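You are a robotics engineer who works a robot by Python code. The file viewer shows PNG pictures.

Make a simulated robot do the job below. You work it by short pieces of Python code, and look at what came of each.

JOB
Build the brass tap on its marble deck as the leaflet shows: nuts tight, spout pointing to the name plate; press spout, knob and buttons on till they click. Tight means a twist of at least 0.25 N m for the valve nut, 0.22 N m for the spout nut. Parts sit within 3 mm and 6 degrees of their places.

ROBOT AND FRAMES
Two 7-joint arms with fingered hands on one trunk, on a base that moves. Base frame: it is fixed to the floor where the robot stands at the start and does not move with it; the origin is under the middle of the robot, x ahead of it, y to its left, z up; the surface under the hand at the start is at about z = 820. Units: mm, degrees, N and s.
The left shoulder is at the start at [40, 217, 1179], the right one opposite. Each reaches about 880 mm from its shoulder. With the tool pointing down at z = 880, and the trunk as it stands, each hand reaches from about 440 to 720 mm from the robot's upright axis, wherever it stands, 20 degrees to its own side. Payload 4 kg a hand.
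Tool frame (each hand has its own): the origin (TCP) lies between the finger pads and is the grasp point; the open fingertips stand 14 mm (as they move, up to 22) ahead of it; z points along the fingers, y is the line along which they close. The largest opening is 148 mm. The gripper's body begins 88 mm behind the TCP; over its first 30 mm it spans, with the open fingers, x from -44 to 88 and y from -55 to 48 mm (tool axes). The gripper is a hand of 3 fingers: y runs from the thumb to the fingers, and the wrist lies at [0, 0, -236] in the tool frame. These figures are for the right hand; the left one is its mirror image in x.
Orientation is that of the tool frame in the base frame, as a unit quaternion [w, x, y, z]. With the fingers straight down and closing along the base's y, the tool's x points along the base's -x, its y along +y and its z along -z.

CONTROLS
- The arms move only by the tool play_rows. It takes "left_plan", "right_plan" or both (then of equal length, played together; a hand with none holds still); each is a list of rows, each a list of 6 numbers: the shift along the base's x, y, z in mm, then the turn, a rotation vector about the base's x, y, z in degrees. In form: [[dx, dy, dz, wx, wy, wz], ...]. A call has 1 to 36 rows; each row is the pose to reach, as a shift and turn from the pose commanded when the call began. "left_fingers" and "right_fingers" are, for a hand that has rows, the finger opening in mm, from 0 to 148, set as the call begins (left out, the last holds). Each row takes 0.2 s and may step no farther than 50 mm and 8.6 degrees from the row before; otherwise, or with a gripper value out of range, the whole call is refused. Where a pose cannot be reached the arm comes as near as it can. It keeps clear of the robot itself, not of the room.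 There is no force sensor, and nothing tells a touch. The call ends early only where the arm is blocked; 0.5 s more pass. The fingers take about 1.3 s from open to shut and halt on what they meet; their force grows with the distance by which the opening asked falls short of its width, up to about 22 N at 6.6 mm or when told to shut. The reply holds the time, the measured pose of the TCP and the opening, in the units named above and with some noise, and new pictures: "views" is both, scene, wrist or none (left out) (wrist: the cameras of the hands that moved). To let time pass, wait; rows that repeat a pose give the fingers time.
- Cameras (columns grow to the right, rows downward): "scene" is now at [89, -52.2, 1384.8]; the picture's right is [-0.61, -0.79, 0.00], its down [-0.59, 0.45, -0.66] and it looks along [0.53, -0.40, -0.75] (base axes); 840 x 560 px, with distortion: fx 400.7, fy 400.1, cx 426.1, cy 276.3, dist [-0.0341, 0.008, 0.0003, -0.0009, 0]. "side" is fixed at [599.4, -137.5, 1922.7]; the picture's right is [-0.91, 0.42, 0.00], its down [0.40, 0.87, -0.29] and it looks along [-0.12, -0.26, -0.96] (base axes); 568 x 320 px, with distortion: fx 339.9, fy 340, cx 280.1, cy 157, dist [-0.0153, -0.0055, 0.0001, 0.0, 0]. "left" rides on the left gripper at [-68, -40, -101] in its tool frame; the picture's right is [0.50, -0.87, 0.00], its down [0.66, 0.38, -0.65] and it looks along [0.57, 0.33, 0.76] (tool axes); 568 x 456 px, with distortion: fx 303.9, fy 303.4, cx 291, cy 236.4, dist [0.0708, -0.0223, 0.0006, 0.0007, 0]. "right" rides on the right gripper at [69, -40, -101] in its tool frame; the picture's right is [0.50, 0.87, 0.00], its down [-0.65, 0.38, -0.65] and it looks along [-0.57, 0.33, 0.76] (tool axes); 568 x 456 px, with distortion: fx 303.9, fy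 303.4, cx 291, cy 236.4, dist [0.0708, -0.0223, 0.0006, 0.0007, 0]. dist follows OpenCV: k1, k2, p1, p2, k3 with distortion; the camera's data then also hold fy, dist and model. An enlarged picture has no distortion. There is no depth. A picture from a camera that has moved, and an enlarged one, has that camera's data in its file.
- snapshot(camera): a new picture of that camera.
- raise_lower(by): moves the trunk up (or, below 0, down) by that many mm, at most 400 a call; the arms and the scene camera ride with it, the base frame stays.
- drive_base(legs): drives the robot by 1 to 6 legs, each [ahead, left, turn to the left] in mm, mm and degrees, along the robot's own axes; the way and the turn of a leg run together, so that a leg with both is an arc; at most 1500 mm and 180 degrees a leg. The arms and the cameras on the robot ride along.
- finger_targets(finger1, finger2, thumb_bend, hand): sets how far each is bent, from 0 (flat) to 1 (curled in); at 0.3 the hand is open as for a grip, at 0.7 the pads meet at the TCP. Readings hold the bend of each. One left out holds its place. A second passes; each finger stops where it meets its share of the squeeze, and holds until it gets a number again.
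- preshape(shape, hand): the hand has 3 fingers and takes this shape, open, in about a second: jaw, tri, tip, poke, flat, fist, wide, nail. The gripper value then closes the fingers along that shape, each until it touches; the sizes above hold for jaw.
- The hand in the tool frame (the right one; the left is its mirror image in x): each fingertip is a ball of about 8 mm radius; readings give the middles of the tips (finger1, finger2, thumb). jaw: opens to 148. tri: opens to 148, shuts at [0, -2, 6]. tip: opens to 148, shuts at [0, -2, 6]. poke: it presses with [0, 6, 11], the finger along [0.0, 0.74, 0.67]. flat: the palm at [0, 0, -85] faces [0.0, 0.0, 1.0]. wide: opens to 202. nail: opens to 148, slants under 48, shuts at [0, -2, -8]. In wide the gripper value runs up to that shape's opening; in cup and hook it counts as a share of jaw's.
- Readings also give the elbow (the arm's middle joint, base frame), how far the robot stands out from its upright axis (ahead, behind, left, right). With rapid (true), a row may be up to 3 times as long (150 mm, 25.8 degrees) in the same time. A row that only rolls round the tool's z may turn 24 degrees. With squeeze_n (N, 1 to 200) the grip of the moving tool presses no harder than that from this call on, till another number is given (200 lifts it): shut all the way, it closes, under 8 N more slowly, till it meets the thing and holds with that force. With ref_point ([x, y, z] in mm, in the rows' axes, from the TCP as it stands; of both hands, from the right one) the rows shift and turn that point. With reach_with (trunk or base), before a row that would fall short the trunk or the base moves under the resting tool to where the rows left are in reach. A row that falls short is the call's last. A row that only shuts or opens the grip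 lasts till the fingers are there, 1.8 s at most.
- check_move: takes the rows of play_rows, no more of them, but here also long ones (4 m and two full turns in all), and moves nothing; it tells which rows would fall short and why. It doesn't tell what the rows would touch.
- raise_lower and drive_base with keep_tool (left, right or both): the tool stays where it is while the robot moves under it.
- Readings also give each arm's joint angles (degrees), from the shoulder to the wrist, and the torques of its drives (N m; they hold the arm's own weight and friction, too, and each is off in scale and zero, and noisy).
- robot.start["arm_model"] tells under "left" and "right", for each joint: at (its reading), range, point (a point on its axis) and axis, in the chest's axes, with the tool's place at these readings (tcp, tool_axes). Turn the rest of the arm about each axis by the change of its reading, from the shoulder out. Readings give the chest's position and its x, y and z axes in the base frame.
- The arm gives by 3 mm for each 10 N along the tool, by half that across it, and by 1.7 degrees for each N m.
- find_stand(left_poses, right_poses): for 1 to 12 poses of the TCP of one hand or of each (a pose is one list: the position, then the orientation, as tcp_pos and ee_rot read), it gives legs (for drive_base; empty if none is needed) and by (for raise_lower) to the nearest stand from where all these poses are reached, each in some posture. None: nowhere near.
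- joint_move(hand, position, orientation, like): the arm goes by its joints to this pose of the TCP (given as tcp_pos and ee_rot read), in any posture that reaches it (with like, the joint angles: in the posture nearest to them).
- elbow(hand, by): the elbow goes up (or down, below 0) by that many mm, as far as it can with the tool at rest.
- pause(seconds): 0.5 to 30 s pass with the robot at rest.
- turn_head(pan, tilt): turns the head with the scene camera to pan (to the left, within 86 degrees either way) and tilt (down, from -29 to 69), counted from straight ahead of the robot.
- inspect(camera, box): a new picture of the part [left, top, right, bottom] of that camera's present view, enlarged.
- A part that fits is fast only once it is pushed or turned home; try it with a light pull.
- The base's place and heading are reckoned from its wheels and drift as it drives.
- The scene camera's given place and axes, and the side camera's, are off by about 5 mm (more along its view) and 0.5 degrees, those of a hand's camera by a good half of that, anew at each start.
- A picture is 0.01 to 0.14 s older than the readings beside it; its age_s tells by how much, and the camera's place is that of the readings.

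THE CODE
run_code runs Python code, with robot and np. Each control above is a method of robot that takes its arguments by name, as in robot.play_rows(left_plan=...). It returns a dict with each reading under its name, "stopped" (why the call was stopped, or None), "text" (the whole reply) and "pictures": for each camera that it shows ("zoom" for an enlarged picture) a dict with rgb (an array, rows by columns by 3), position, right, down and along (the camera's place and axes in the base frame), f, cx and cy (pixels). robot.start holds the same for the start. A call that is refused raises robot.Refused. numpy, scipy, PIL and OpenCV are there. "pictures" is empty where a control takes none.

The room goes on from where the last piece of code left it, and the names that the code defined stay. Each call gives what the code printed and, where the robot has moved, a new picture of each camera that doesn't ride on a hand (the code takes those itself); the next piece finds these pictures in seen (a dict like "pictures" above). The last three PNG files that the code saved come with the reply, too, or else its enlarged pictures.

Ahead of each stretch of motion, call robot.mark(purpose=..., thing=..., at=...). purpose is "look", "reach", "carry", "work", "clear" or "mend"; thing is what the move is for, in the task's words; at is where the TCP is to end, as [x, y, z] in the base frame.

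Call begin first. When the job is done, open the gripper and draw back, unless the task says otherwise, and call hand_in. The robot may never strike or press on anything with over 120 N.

Request:
begin()

```text
The code runs in /workdir/runs/start0.
time: 0.0
left_tcp_pos: [378.9, -58.4, 1150.4]
left_ee_rot: [-0.001, 0.0, 1.0, 0.0]
left_width: 147.7
left_shape: jaw
left_bend: [0.3, 0.3, 0.3]
left_fingertips: [[-70.4, 40.5, 6.2], [71.4, 40.6, 6.6], [0.3, -81.2, 5.5]]
left_joint angles: [118.9, 5.5, -86.0, 96.0, -98.3, 114.0, -35.2]
left_joint torques: [16.04, 1.93, 5.83, -2.18, -0.03, -0.3, 0.05]
left_elbow: [358.4, 222.0, 1357.3]
right_tcp_pos: [308.1, -434.4, 1128.5]
right_ee_rot: [-0.001, 0.001, 1.0, 0.0]
right_width: 147.9
right_shape: jaw
right_bend: [0.3, 0.3, 0.3]
right_fingertips: [[71.2, 41.2, 5.7], [-71.6, 41.6, 6.3], [-0.5, -81.7, 6.1]]
right_joint angles: [6.9, 115.1, 9.6, 118.3, -96.9, 112.4, 82.7]
right_joint torques: [7.88, 15.3, 4.83, -2.94, -0.01, 0.0, -0.05]
right_elbow: [49.2, -546.1, 1339.8]
trunk travel left (down, up): [-350.0, 156.0]
robot x, y, heading: [-0.7, -0.7, 0.1]
stands out: [474.0, 276.0, 283.0, 627.0]
chest position: [3.9, -2.1, 1178.2]
chest axes: [[1.0, 0.0, -0.0033], [0.0, 1.0, 0.0021], [0.0033, -0.0021, 1.0]]
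head pan, tilt: [-37.5, 48.1]
at 0 s; pictures: scene, side
```

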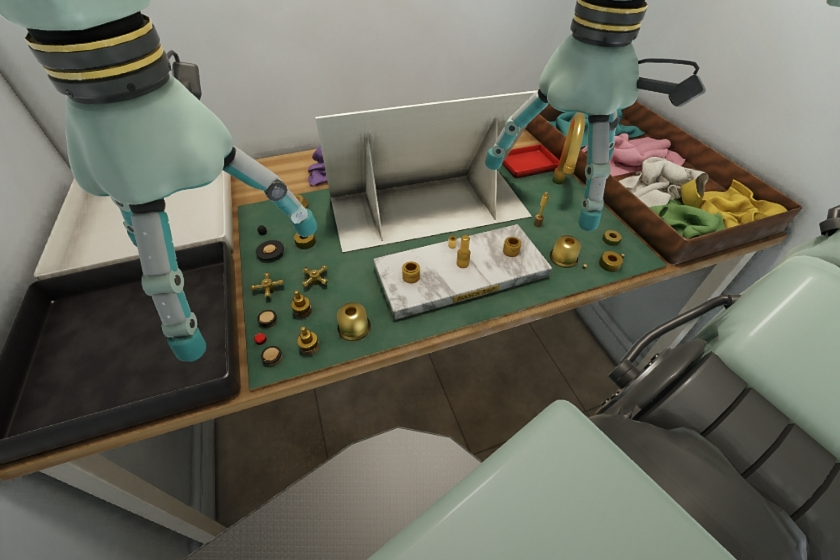

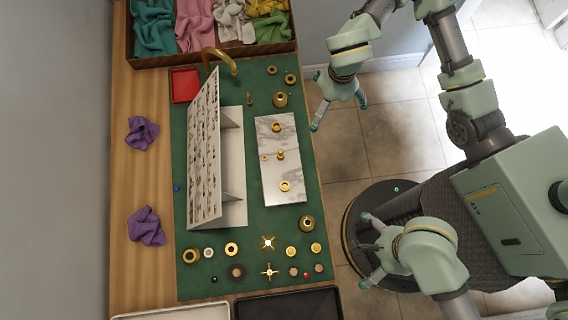

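```python
import json
from PIL import Image
print(robot.start.keys())
for k,v in robot.start.items():
    if k not in ('pictures','text'): print(k, v)
for k,v in robot.start['pictures'].items():
    print(k,{a:b for a,b in v.items() if a!='rgb'})
r=robot.inspect(camera='side',box=[170,55,250,240])
print(r['text'])
Image.fromarray(r['pictures']['zoom']['rgb']).save('a.png')
r=robot.inspect(camera='side',box=[170,200,340,300])
Image.fromarray(r['pictures']['zoom']['rgb']).save('b.png')
r=robot.inspect(camera='side',box=[170,40,340,210])
Image.fromarray(r['pictures']['zoom']['rgb']).save('c.png')
```

```text
dict_keys(['stopped', 'text', 'time', 'left_tcp_pos', 'left_ee_rot', 'left_width', 'left_shape', 'left_bend', 'left_fingertips', 'left_joint angles', 'left_joint torques', 'left_elbow', 'right_tcp_pos', 'right_ee_rot', 'right_width', 'right_shape', 'right_bend', 'right_fingertips', 'right_joint angles', 'right_joint torques', 'right_elbow', 'trunk travel left (down, up)', 'robot x, y, heading', 'stands out', 'chest position', 'chest axes', 'head pan, tilt', 'pictures', 'arm_model'])
stopped None
time 0.0
left_tcp_pos [378.9, -58.4, 1150.4]
left_ee_rot [-0.001, 0.0, 1.0, 0.0]
left_width 147.7
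left_shape jaw
left_bend [0.3, 0.3, 0.3]
left_fingertips [[-70.4, 40.5, 6.2], [71.4, 40.6, 6.6], [0.3, -81.2, 5.5]]
left_joint angles [118.9, 5.5, -86.0, 96.0, -98.3, 114.0, -35.2]
left_joint torques [16.04, 1.93, 5.83, -2.18, -0.03, -0.3, 0.05]
left_elbow [358.4, 222.0, 1357.3]
right_tcp_pos [308.1, -434.4, 1128.5]
right_ee_rot [-0.001, 0.001, 1.0, 0.0]
right_width 147.9
right_shape jaw
right_bend [0.3, 0.3, 0.3]
right_fingertips [[71.2, 41.2, 5.7], [-71.6, 41.6, 6.3], [-0.5, -81.7, 6.1]]
right_joint angles [6.9, 115.1, 9.6, 118.3, -96.9, 112.4, 82.7]
right_joint torques [7.88, 15.3, 4.83, -2.94, -0.01, 0.0, -0.05]
right_elbow [49.2, -546.1, 1339.8]
trunk travel left (down, up) [-350.0, 156.0]
robot x, y, heading [-0.7, -0.7, 0.1]
stands out [474.0, 276.0, 283.0, 627.0]
chest position [3.9, -2.1, 1178.2]
chest axes [[1.0, 0.0, -0.0033], [0.0, 1.0, 0.0021], [0.0033, -0.0021, 1.0]]
head pan, tilt [-37.5, 48.1]
arm_model {'left': {'at': [118.93, 5.54, -86.03, 95.99, -98.33, 113.96, -35.2], 'range': [[-66.0, 170.0], [-23.0, 147.0], [-147.0, 147.0], [2.0, 144.0], [-164.0, 164.0], [-164.0, 164.0], [-172.0, 172.0]], 'point': [[36.1, 148.9, 0.6], [36.1, 219.1, 0.5], [131.4, 229.8, 53.5], [355.2, 224.9, 180.6], [377.7, 136.0, 200.6], [370.1, -52.4, 211.6], [370.4, -52.7, 156.6]], 'axis': [[0.0, -1.0, 0.0021], [-0.4866, 0.0019, 0.8736], [-0.8695, -0.0975, -0.4841], [0.4913, -0.0708, -0.8681], [0.0406, 0.9975, -0.0583], [0.7042, 0.5021, 0.502], [-0.0056, 0.0042, 1.0]], 'slides': [False, False, False, False, False, False, False], 'tcp': [371.4, -53.4, -24.1], 'tool_axes': [[-1.0, -0.0012, -0.0056], [-0.0012, 1.0, -0.0042], [0.0056, -0.0042, -1.0]]}, 'right': {'at': [6.92, 115.06, 9.64, 118.28, -96.94, 112.42, 82.75], 'range': [[-66.0, 170.0], [-23.0, 147.0], [-147.0, 147.0], [2.0,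 144.0], [-164.0, 164.0], [-164.0, 164.0], [-172.0, 172.0]], 'point': [[36.1, -143.9, 1.3], [36.1, -214.0, 1.4], [30.4, -313.2, 47.7], [45.8, -542.4, 163.8], [135.4, -521.6, 182.4], [299.7, -428.7, 189.9], [300.0, -428.8, 134.9]], 'axis': [[0.0, -1.0, 0.0021], [-0.9923, -0.0003, -0.1238], [-0.0524, -0.905, 0.4222], [-0.2768, 0.4194, 0.8646], [0.8698, 0.4917, 0.0399], [0.113, 0.858, -0.5011], [0.0057, -0.0018, -1.0]], 'slides': [False, False, False, False, False, False, False], 'tcp': [301.0, -429.2, -45.7], 'tool_axes': [[-1.0, 0.0009, -0.0057], [0.0009, 1.0, -0.0018], [0.0057, -0.0018, -1.0]]}}
scene {'position': array([  89. ,  -52.2, 1384.8]), 'right': array([-6.082e-01, -7.938e-01,  3.000e-04]), 'down': array([-0.5932,  0.4543, -0.6647]), 'along': array([ 0.5274, -0.4044, -0.7471]), 'f': 400.7, 'cx': 426.1, 'cy': 276.3, 'fy': 400.1, 'dist': array([-0.0341,  0.008 ,  0.0003, -0.0009,  0.    ]), 'model': 'radial', 'age_s': 0.051}
right {'position': array([ 239.5, -473.8, 1229.8]), 'right': array([-0.5009,  0.8655,  0.002 ]), 'down': array([0.6555, 0.3778, 0.6538]), 'along': array([ 0.5651,  0.3287, -0.7567]), 'f': 303.9, 'cx': 291.0, 'cy': 236.4, 'fy': 303.4, 'dist': array([ 0.0708, -0.0223,  0.0006,  0.0007,  0.    ]), 'model': 'radial', 'age_s': 0.025}
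left {'position': array([ 448.3,  -96.2, 1252.3]), 'right': array([-0.4978, -0.8673,  0.0019]), 'down': array([-0.6551,  0.3774,  0.6546]), 'along': array([-0.5685,  0.3246, -0.756 ]), 'f': 303.9, 'cx': 291.0, 'cy': 236.4, 'fy': 303.4, 'dist': array([ 0.0708, -0.0223,  0.0006,  0.0007,  0.    ]), 'model': 'radial', 'age_s': 0.044}
side {'position': array([ 599.4, -137.5, 1922.7]), 'right': array([-0.9064,  0.4225,  0.    ]), 'down': array([ 0.4041,  0.867 , -0.2917]), 'along': array([-0.1232, -0.2643, -0.9565]), 'f': 339.9, 'cx': 280.1, 'cy': 157.0, 'fy': 340.0, 'dist': array([-0.0153, -0.0055,  0.0001,  0.    ,  0.    ]), 'model': 'radial', 'age_s': 0.071}
1.72 times; it has an f, cx and cy of its own
at 0 s; pictures: a.png, b.png, c.png
```

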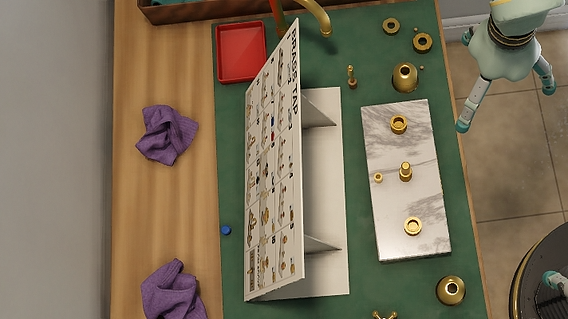

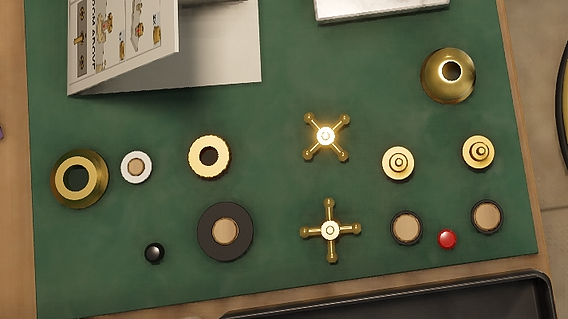

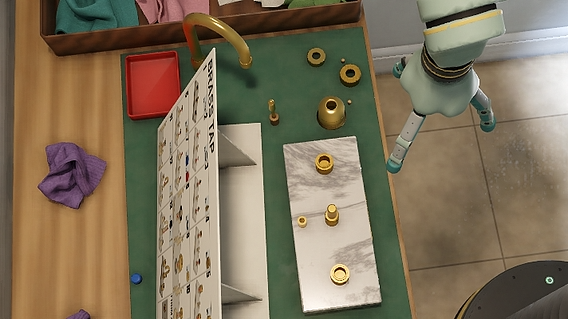

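```python
import cv2
def ray(p,u,v):
    f=p['f']; fy=p.get('fy',f)
    x=(u-p['cx'])/f; y=(v-p['cy'])/fy
    if 'dist' in p and p['dist'] is not None:
        K=np.array([[f,0,p['cx']],[0,fy,p['cy']],[0,0,1]])
        xy=cv2.undistortPoints(np.array([[[u,v]]],float),K,np.array(p['dist'],float)).ravel()
        x,y=xy
    d=np.array(p['right'])*x+np.array(p['down'])*y+np.array(p['along'])
    return np.array(p['position'],float), d/np.linalg.norm(d)
def onz(p,u,v,z):
    o,d=ray(p,u,v); return o+d*(z-o[2])/d[2]
def proj(p,P):
    P=np.asarray(P,float); q=P-np.array(p['position'])
    x=q@np.array(p['right']); y=q@np.array(p['down']); z=q@np.array(p['along'])
    x=x/z;y=y/z
    if 'dist' in p and p['dist'] is not None:
        k1,k2,p1,p2,k3=p['dist']; r2=x*x+y*y; c=1+k1*r2+k2*r2*r2+k3*r2**3
        x,y=x*c+2*p1*x*y+p2*(r2+2*x*x), y*c+p1*(r2+2*y*y)+2*p2*x*y
    return np.stack([p['cx']+p['f']*x,p['cy']+p.get('fy',p['f'])*y],-1)
def tri(*obs):
    A=np.zeros((3,3));b=np.zeros(3);rs=[]
    for p,u,v in obs:
        o,d=ray(p,u,v);M=np.eye(3)-np.outer(d,d);A+=M;b+=M@o;rs.append((o,M))
    X=np.linalg.solve(A,b)
    return X,[float(np.linalg.norm(M@(X-o))) for o,M in rs]
def zoom(cam,box):
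    return robot.inspect(camera=cam,box=[int(b) for b in box])['pictures']['zoom']
def save(p,n,s=1):
    im=p['rgb'] if isinstance(p,dict) else p
    if s!=1: im=cv2.resize(im,None,fx=s,fy=s,interpolation=cv2.INTER_CUBIC)
    Image.fromarray(im).save(n)
np.set_printoptions(precision=2,suppress=True,linewidth=150)
S0=robot.start['pictures']['scene']; D0=robot.start['pictures']['side']
print(tri((S0,317,117),(D0,222,215)))
print(tri((S0,535,91),(D0,218,65)))
print(onz(D0,188,230,820))
zs=[zoom('side',[160,y,254,y+53]) for y in (58,98,138,182)]
print({a:b for a,b in zs[0].items() if a!='rgb'})
save(np.vstack([z['rgb'] for z in zs]),'a.png')
save(robot.start['pictures']['left'],'b.png');save(robot.start['pictures']['right'],'c.png')
```

```text
(array([ 685.18, -292.25, 1077.42]), [3.741958979435318, 3.741958979435314])
(array([ 545.77, -676.32, 1074.63]), [18.61118037638693, 18.611180376387043])
[ 826.36 -345.77  820.  ]
{'position': array([ 599.4, -137.5, 1922.7]), 'right': array([-0.91,  0.42,  0.  ]), 'down': array([ 0.4 ,  0.87, -0.29]), 'along': array([-0.12, -0.26, -0.96]), 'f': 2034.4, 'cx': 722.6, 'cy': 594.4, 'age_s': 0.071}
at 0 s; pictures: a.png, b.png, c.png
```

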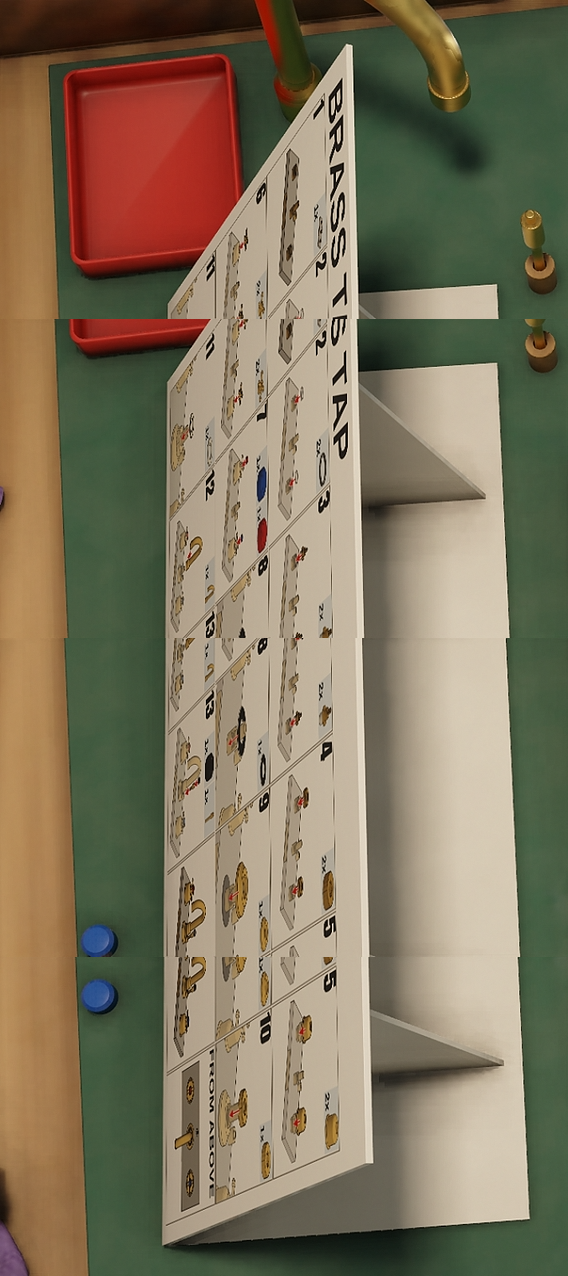

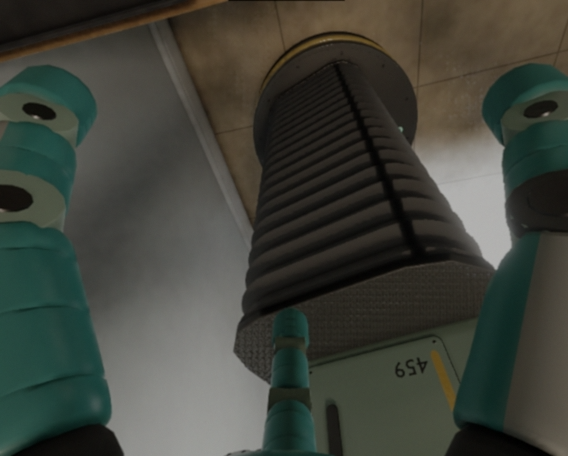

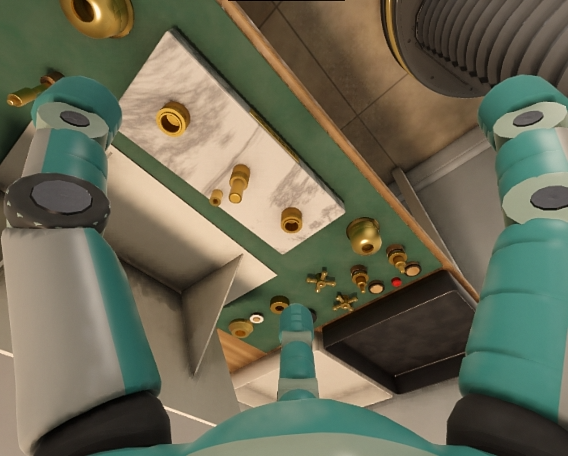

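```python
def nrm(p,u,v): return [(u-p['cx'])/p['f'],(v-p['cy'])/p['f']]
print([z['rgb'].shape for z in zs])
src=np.float32([nrm(zs[0],347,45),nrm(zs[3],366,206),nrm(zs[3],163,288),nrm(zs[1],168,62)])
W,H=2400,1500
Hm=cv2.getPerspectiveTransform(src,np.float32([[0,0],[W,0],[W,H],[0,H]]))
acc=np.zeros((H,W,3));ww=np.zeros((H,W,1))
allz=list(zs)
for dx in (0,3,7):
    for y in range(55+dx,200,17):
        allz.append(zoom('side',[158+dx,y,158+dx+94,y+53]))
for z in allz:
    Ki=np.array([[1/z['f'],0,-z['cx']/z['f']],[0,1/z['f'],-z['cy']/z['f']],[0,0,1]])
    m=np.zeros(z['rgb'].shape[:2],np.float32);m[3:-3,3:-3]=1
    a=cv2.warpPerspective(z['rgb'].astype(np.float32),Hm@Ki,(W,H),flags=cv2.INTER_CUBIC)
    m=cv2.warpPerspective(m,Hm@Ki,(W,H))[...,None]
    acc+=a*m;ww+=m
L=np.clip(acc/np.maximum(ww,1e-3)*1.35,0,255).astype(np.uint8)
save(L[150:620],'a.png');save(L[570:1030],'b.png');save(L[1000:],'c.png')
```

```text
[(319, 568, 3), (319, 568, 3), (319, 568, 3), (319, 568, 3)]
at 0 s; pictures: none, as the robot has not moved
```

View /workdir/runs/start0/a.png

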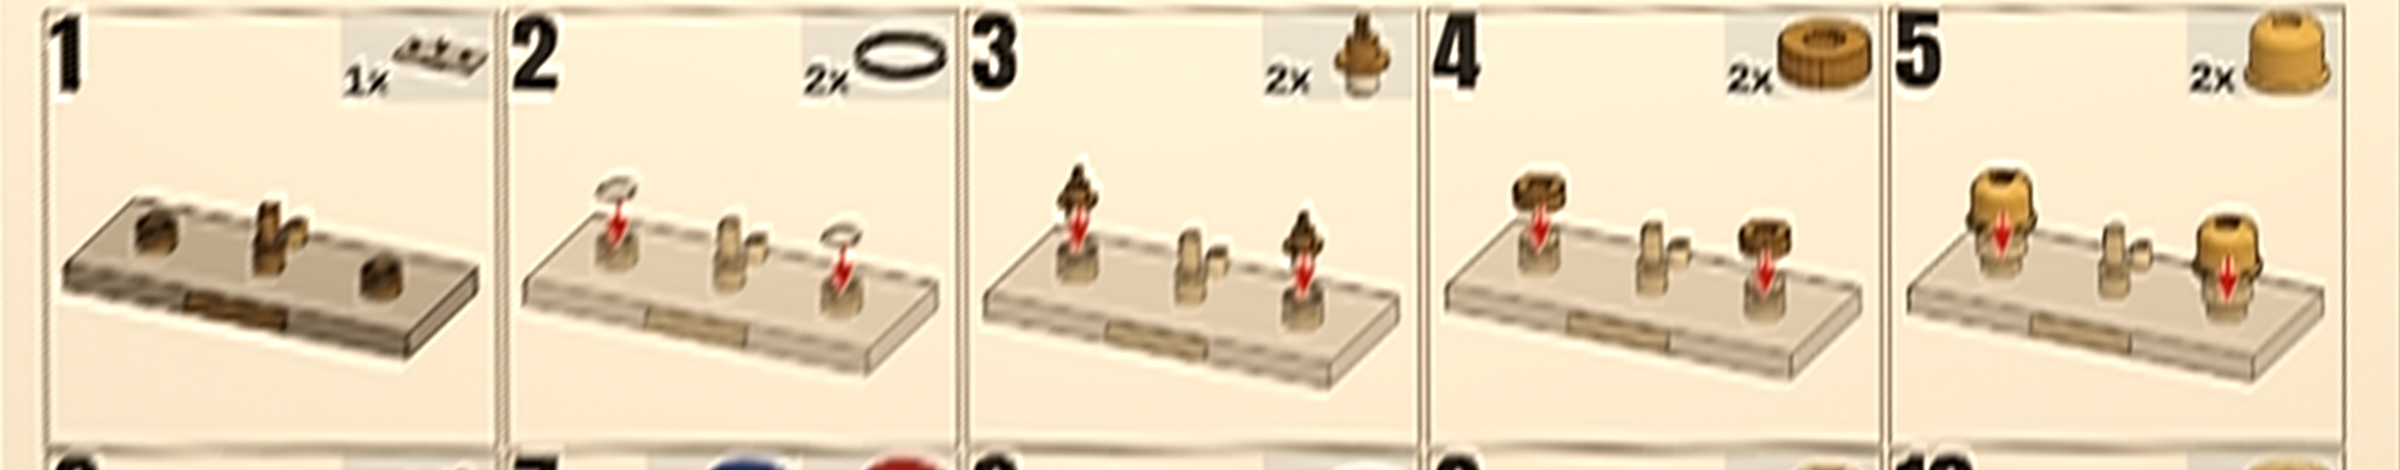

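View /workdir/runs/start0/b.png

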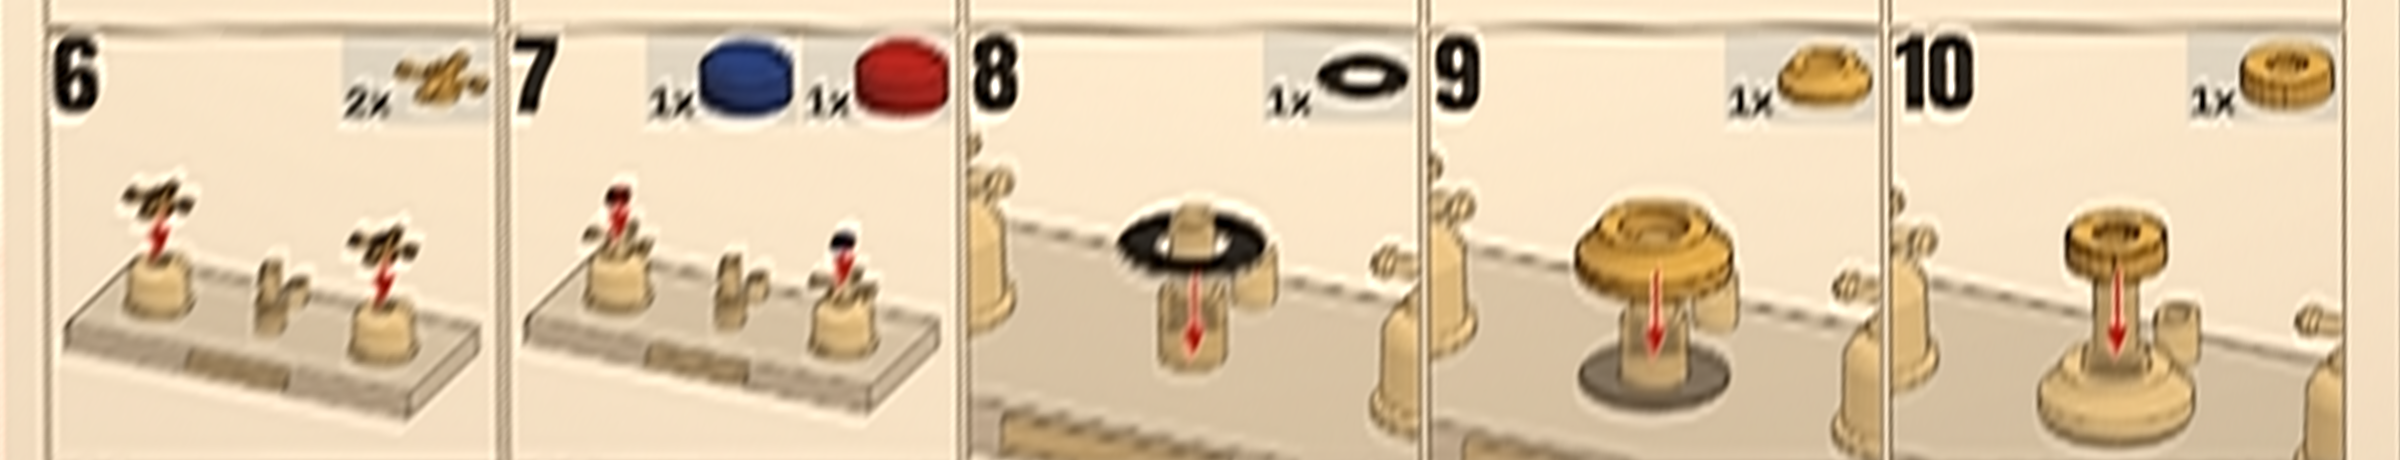

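View /workdir/runs/start0/c.png

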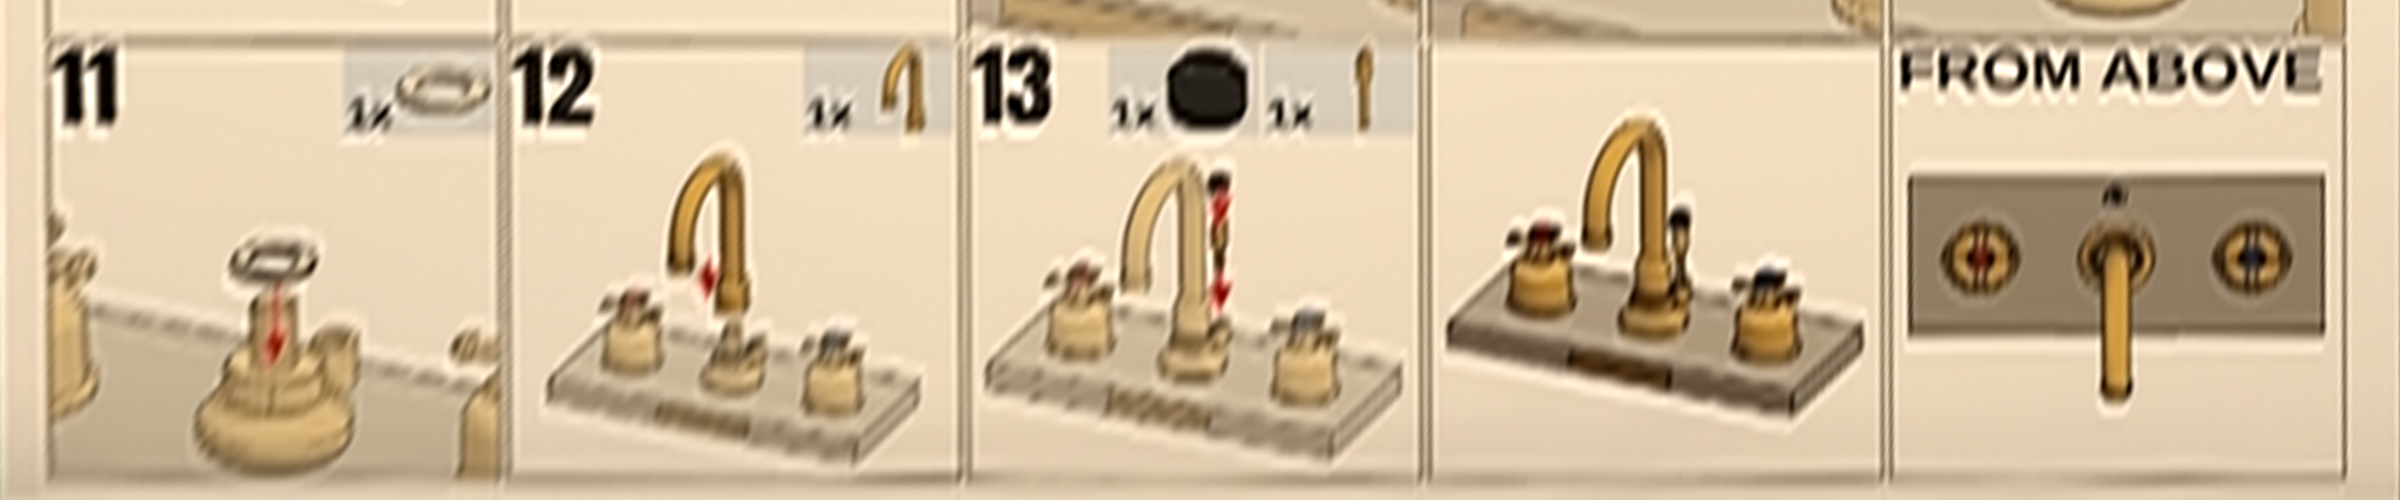

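```python
cnt=[0]
def show(*ims,s=1):
    for im in ims:
        cnt[0]+=1; save(im,f'p{cnt[0]:04d}.png',s)
z1=zoom('scene',[240,280,380,373]);z2=zoom('scene',[240,195,380,288]);z3=zoom('scene',[520,190,660,283])
show(z1,z2,z3)
```

```text
at 0 s; pictures: p0001.png, p0002.png, p0003.png
```

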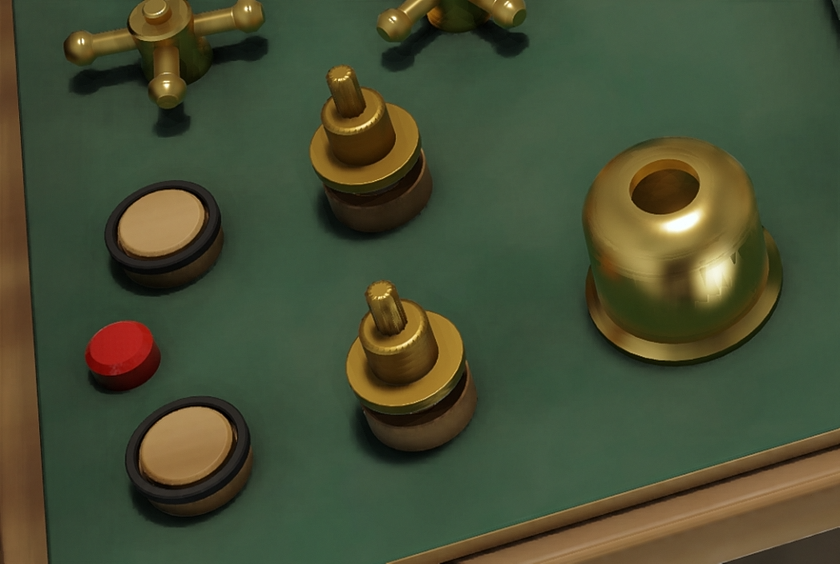

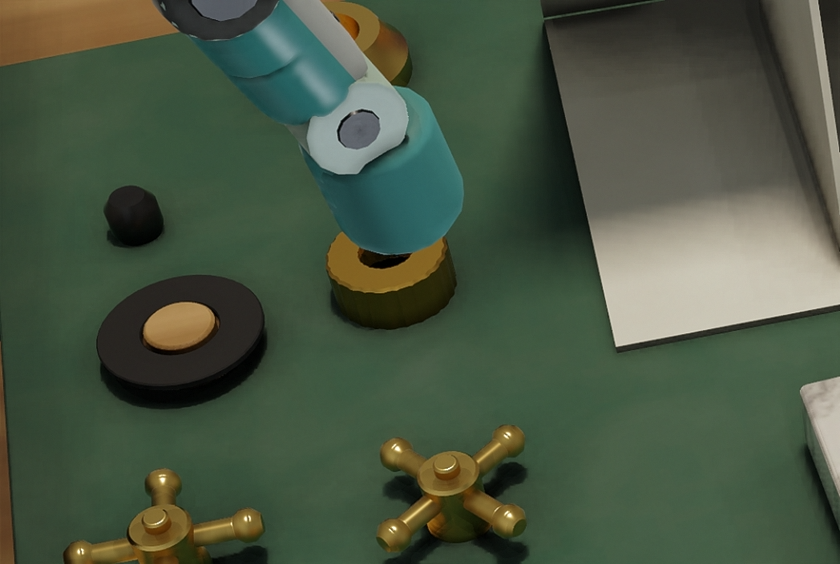

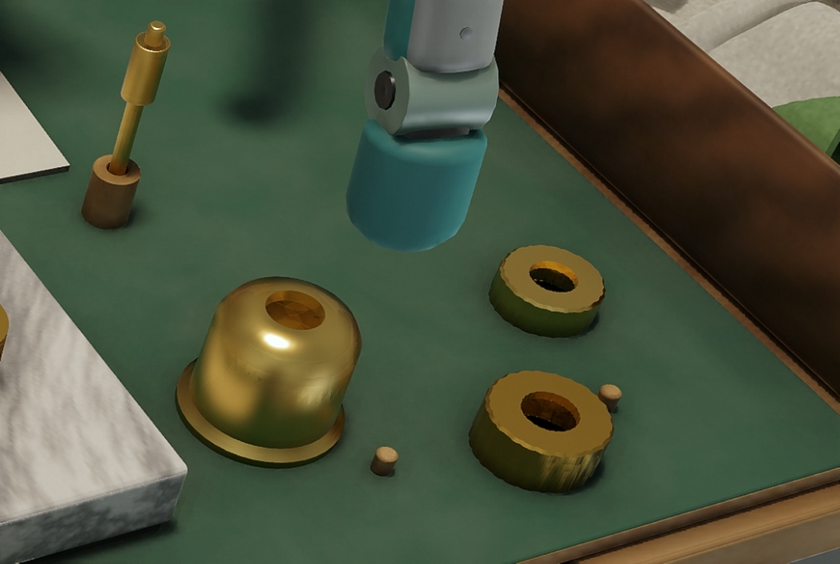

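```python
z4=zoom('scene',[365,215,505,325]);z5=zoom('scene',[430,210,570,303]);z6=zoom('scene',[490,100,650,210])
show(z4,z5,z6)
```

```text
at 0 s; pictures: p0004.png, p0005.png, p0006.png
```

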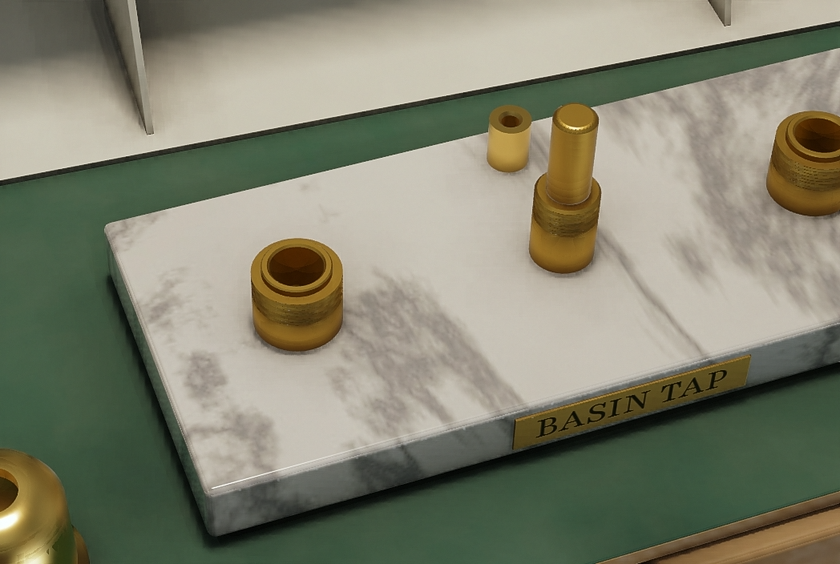

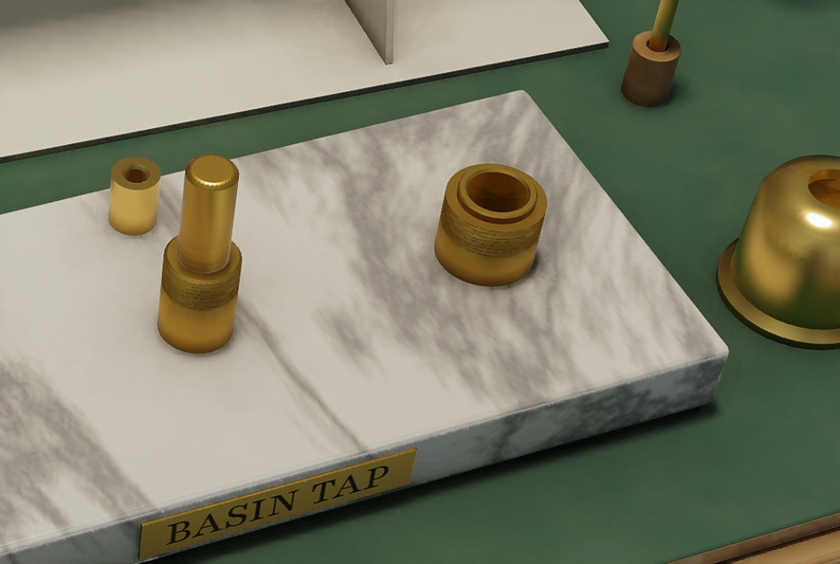

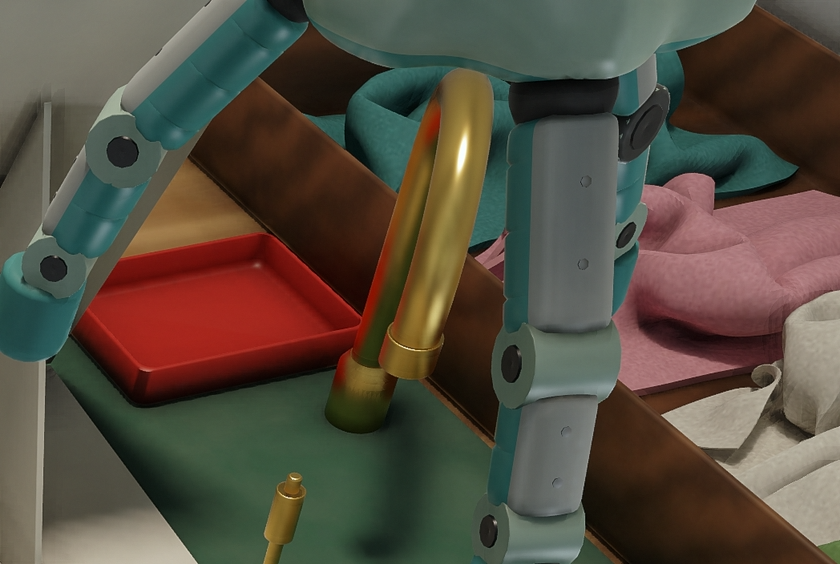

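```python
d1=zoom('side',[250,232,344,285]);d2=zoom('side',[170,238,264,291]);d3=zoom('side',[225,60,319,113])
d4=zoom('side',[235,108,329,161]);d5=zoom('side',[240,145,334,198]);d6=zoom('side',[240,185,334,238])
show(np.vstack([d1['rgb'],d2['rgb']]),np.vstack([d3['rgb'],d4['rgb']]),np.vstack([d5['rgb'],d6['rgb']]),s=2)
```

```text
at 0 s; pictures: p0007.png, p0008.png, p0009.png
```

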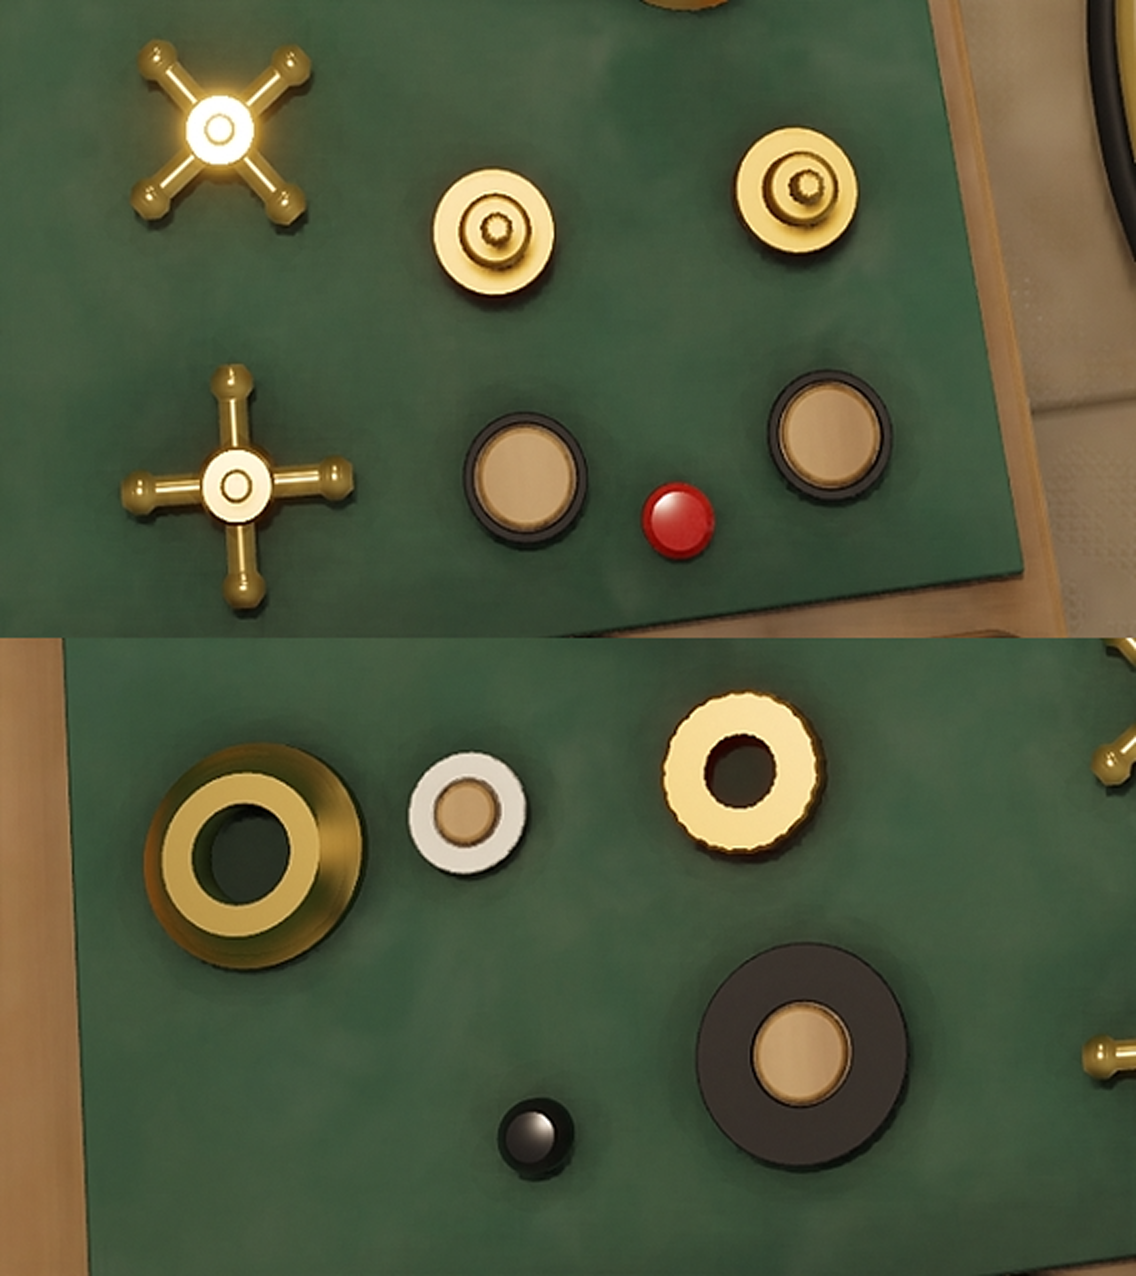

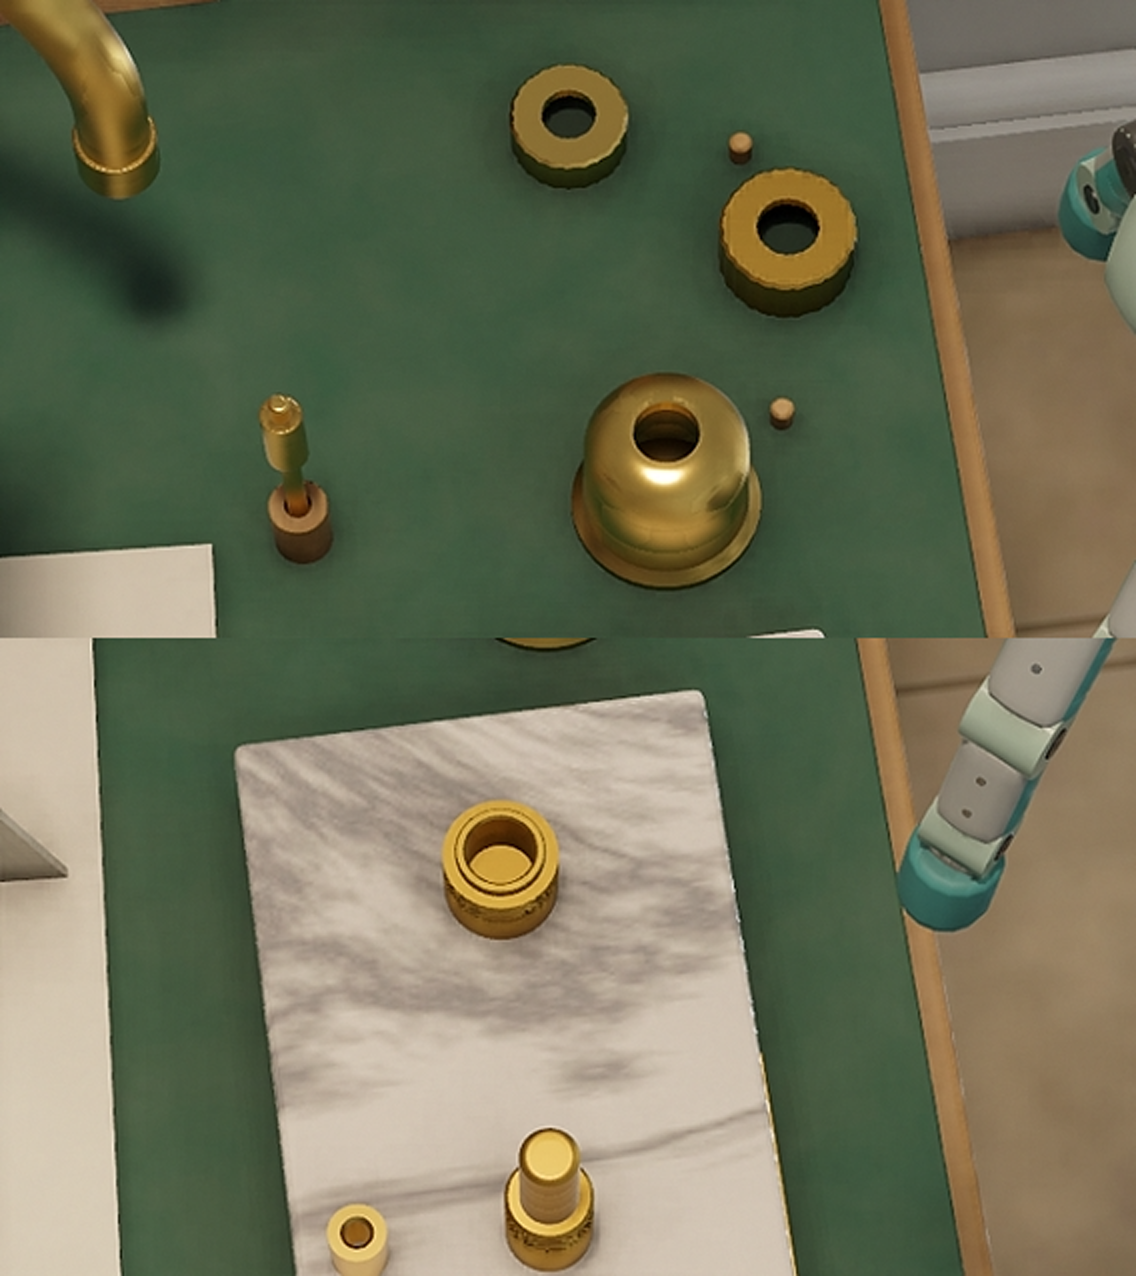

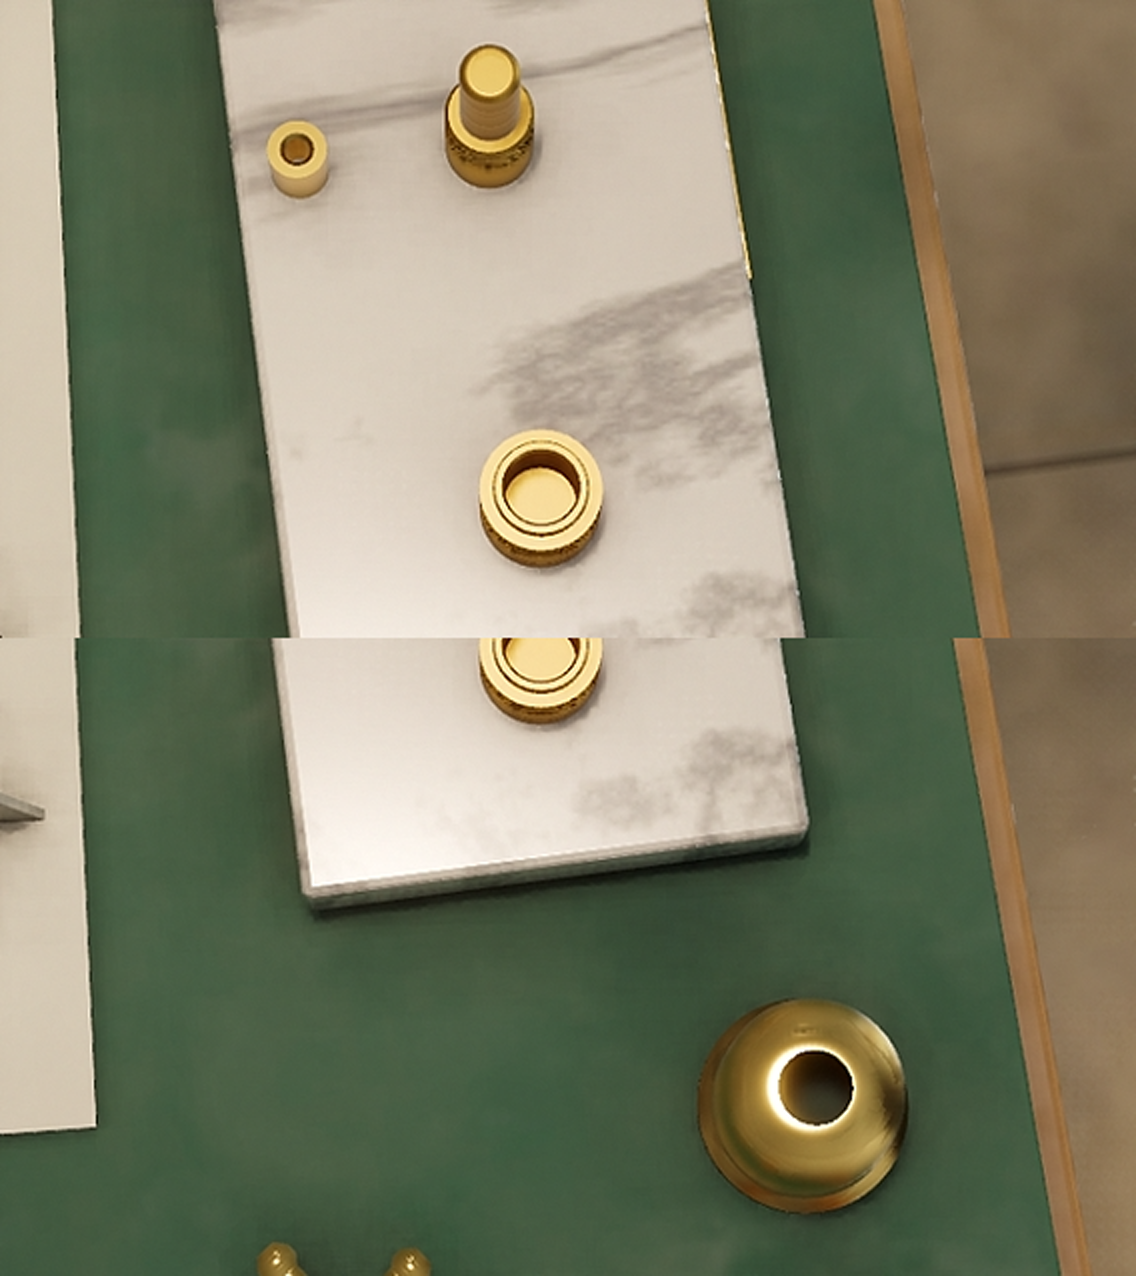

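```python
def h(u,v): return (u-0.5)/2,(v-0.5)/2
obs={
'ringA':[(z1,162,223),(d1,*h(525,478))],
'ringB':[(z1,186,445),(d1,*h(830,436))],
'red':[(z1,121,348),(d1,*h(678,520))],
'cartA':[(z1,341,74),(d1,*h(496,229))],
'cartB':[(z1,382,290),(d1,*h(808,186))],
'bellL':[(z1,665,186),(d6,*h(816,1087-638))],
'handA':[(z2,155,516),(d1,*h(236,486))],
'handB':[(z2,446,461),(d1,*h(219,129))],
'gasket':[(z2,179,325),(d2,*h(802,1053-638))],
'knob':[(z2,129,197),(d2,*h(531,1136-638))],
'nutL':[(z2,388,254),(d2,*h(741,771-638))],
'rod':[(z3,157,26),(d3,*h(280,403))],
'bellR':[(z3,295,310),(d3,*h(667,431))],
'snut':[(z3,552,277),(d3,*h(569,115))],
'nutR':[(z3,550,411),(d3,*h(788,227))],
'peg1':[(z3,386,455),(d3,*h(782,408))],
'peg2':[(z3,610,392),(d3,*h(740,143))],
'seatL':[(z4,297,265),(d5,*h(541,486))],
'post':[(z4,575,117),(d5,*h(490,71))],
'guide':[(z4,510,119),(d5,*h(297,148))],
'seatR':[(z5,498,190),(d4,*h(500,849-638))],
'deckFL':[(z4,209,494),(d6,*h(808,828-638))],
'deckBL':[(z4,104,227),(d6,*h(304,897-638))],
'deckBR':[(z5,523,90),(d4,*h(234,746-638))],
'deckFR':[(z5,730,352),(d4,*h(703,689-638))],
'standL':[(z2,617,345),(d6,*h(97,1128-638))],
'standR':[(z5,608,42),(d3,*h(212,544))],
}
P0={}
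for k,o in obs.items():
    X,e=tri(*o);P0[k]=X;print(k,X,np.round(e,1))
print('blue',onz(zs[2],99,940-638,828))
print('white',onz(d2,*h(467,812-638),828),'flange',onz(d2,*h(241,854-638),835))
for n,p,u,v in [('leafBR',zs[3],163,288),('leafBL',zs[1],168,62)]: print(n,onz(p,u,v,820))
print(tri((S0,317,117),(zs[3],372,206)))
print('spout base',onz(z6,357,415,820))
for u,v in [(178,300),(335,279),(168,66),(298,52),(110,320),(112,0)]: print(onz(D0,u,v,820))
```

```text
ringA [576.83 -85.33 824.37] [5. 5.]
ringB [501.67 -61.49 826.22] [5.1 5.1]
red [545.63 -59.47 821.32] [5. 5.]
cartA [ 559.02 -143.58  866.08] [4.8 4.8]
cartB [ 483.76 -119.95  867.63] [4.8 4.8]
bellL [ 475.49 -198.99  857.47] [5.4 5.4]
handA [ 644.1  -115.15  837.62] [4.8 4.8]
handB [ 612.3  -196.56  835.98] [5. 5.]
gasket [ 736.87 -157.09  821.87] [4.9 4.9]
knob [ 807.03 -168.19  823.83] [4.4 4.4]
nutL [ 724.23 -228.26  823.7 ] [4.9 4.9]
rod [ 473.02 -668.35  884.83] [6.3 6.3]
bellR [ 369.77 -632.51  845.87] [6.5 6.5]
snut [ 343.89 -760.78  808.21] [6.7 6.7]
nutR [ 300.86 -693.92  815.09] [6.3 6.3]
peg1 [ 326.12 -643.95  804.5 ] [6.6 6.6]
peg2 [ 298.43 -733.06  802.23] [6.5 6.5]
seatL [ 491.4  -333.51  862.45] [5.7 5.7]
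post [ 460.81 -432.54  899.51] [6. 6.]
guide [ 511.26 -448.49  852.41] [6. 6.]
seatR [ 430.1  -532.35  857.34] [6. 6.]
deckFL [ 445.03 -262.51  836.34] [5.6 5.6]
deckBL [ 574.74 -303.24  832.26] [5.6 5.6]
deckBR [ 481.76 -605.85  825.5 ] [6.4 6.4]
deckFR [ 351.15 -563.9   827.57] [6.4 6.4]
standL [ 649.61 -274.05  810.67] [5. 5.]
standR [ 499.66 -677.34  799.59] [6.7 6.7]
blue [ 812.38 -486.89  828.  ]
white [ 791.26 -253.25  828.  ] flange [ 846.59 -267.39  835.  ]
leafBR [ 829.43 -347.6   820.  ]
leafBL [ 678.51 -744.79  820.  ]
(array([ 687.01, -291.37, 1076.47]), [2.224483825773732, 2.2244838257736657])
spout base [ 539.11 -800.88  820.  ]
[ 927.22 -163.57  820.  ]
[469.94 -17.03 820.  ]
[ 684.97 -937.14  820.  ]
[ 222.6  -786.96  820.  ]
[1131.67 -196.11  820.  ]
[  788.41 -1318.35   820.  ]
at 0 s; pictures: none, as the robot has not moved
```

```python
import time
t=time.time()
rs=[robot.snapshot(camera='right') for i in range(8)]
print(time.time()-t)
print(rs[0].keys()); print(rs[0]['text'])
for r in rs: print(r.get('right_tcp_pos'),r.get('right_ee_rot'),r['pictures']['right']['position'],np.array(r['pictures']['right']['along'])*1000)
show(zoom('scene',[470,120,560,180]),zoom('scene',[130,270,270,370]),zoom('side',[300,60,394,140]))
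print([m for m in dir(robot) if not m.startswith('_')])
```

```text
6.205063819885254
dict_keys(['stopped', 'text', 'taken', 'pictures'])
taken
None None [ 239.5 -473.8 1229.8] [ 565.1  328.7 -756.7]
None None [ 239.5 -473.8 1229.8] [ 565.1  328.7 -756.7]
None None [ 239.5 -473.8 1229.8] [ 565.1  328.7 -756.7]
None None [ 239.5 -473.8 1229.8] [ 565.1  328.7 -756.7]
None None [ 239.5 -473.8 1229.8] [ 565.1  328.7 -756.7]
None None [ 239.5 -473.8 1229.8] [ 565.1  328.7 -756.7]
None None [ 239.5 -473.8 1229.8] [ 565.1  328.7 -756.7]
None None [ 239.5 -473.8 1229.8] [ 565.1  328.7 -756.7]
['Refused', 'start']
at 0 s; pictures: p0010.png, p0011.png, p0012.png
```

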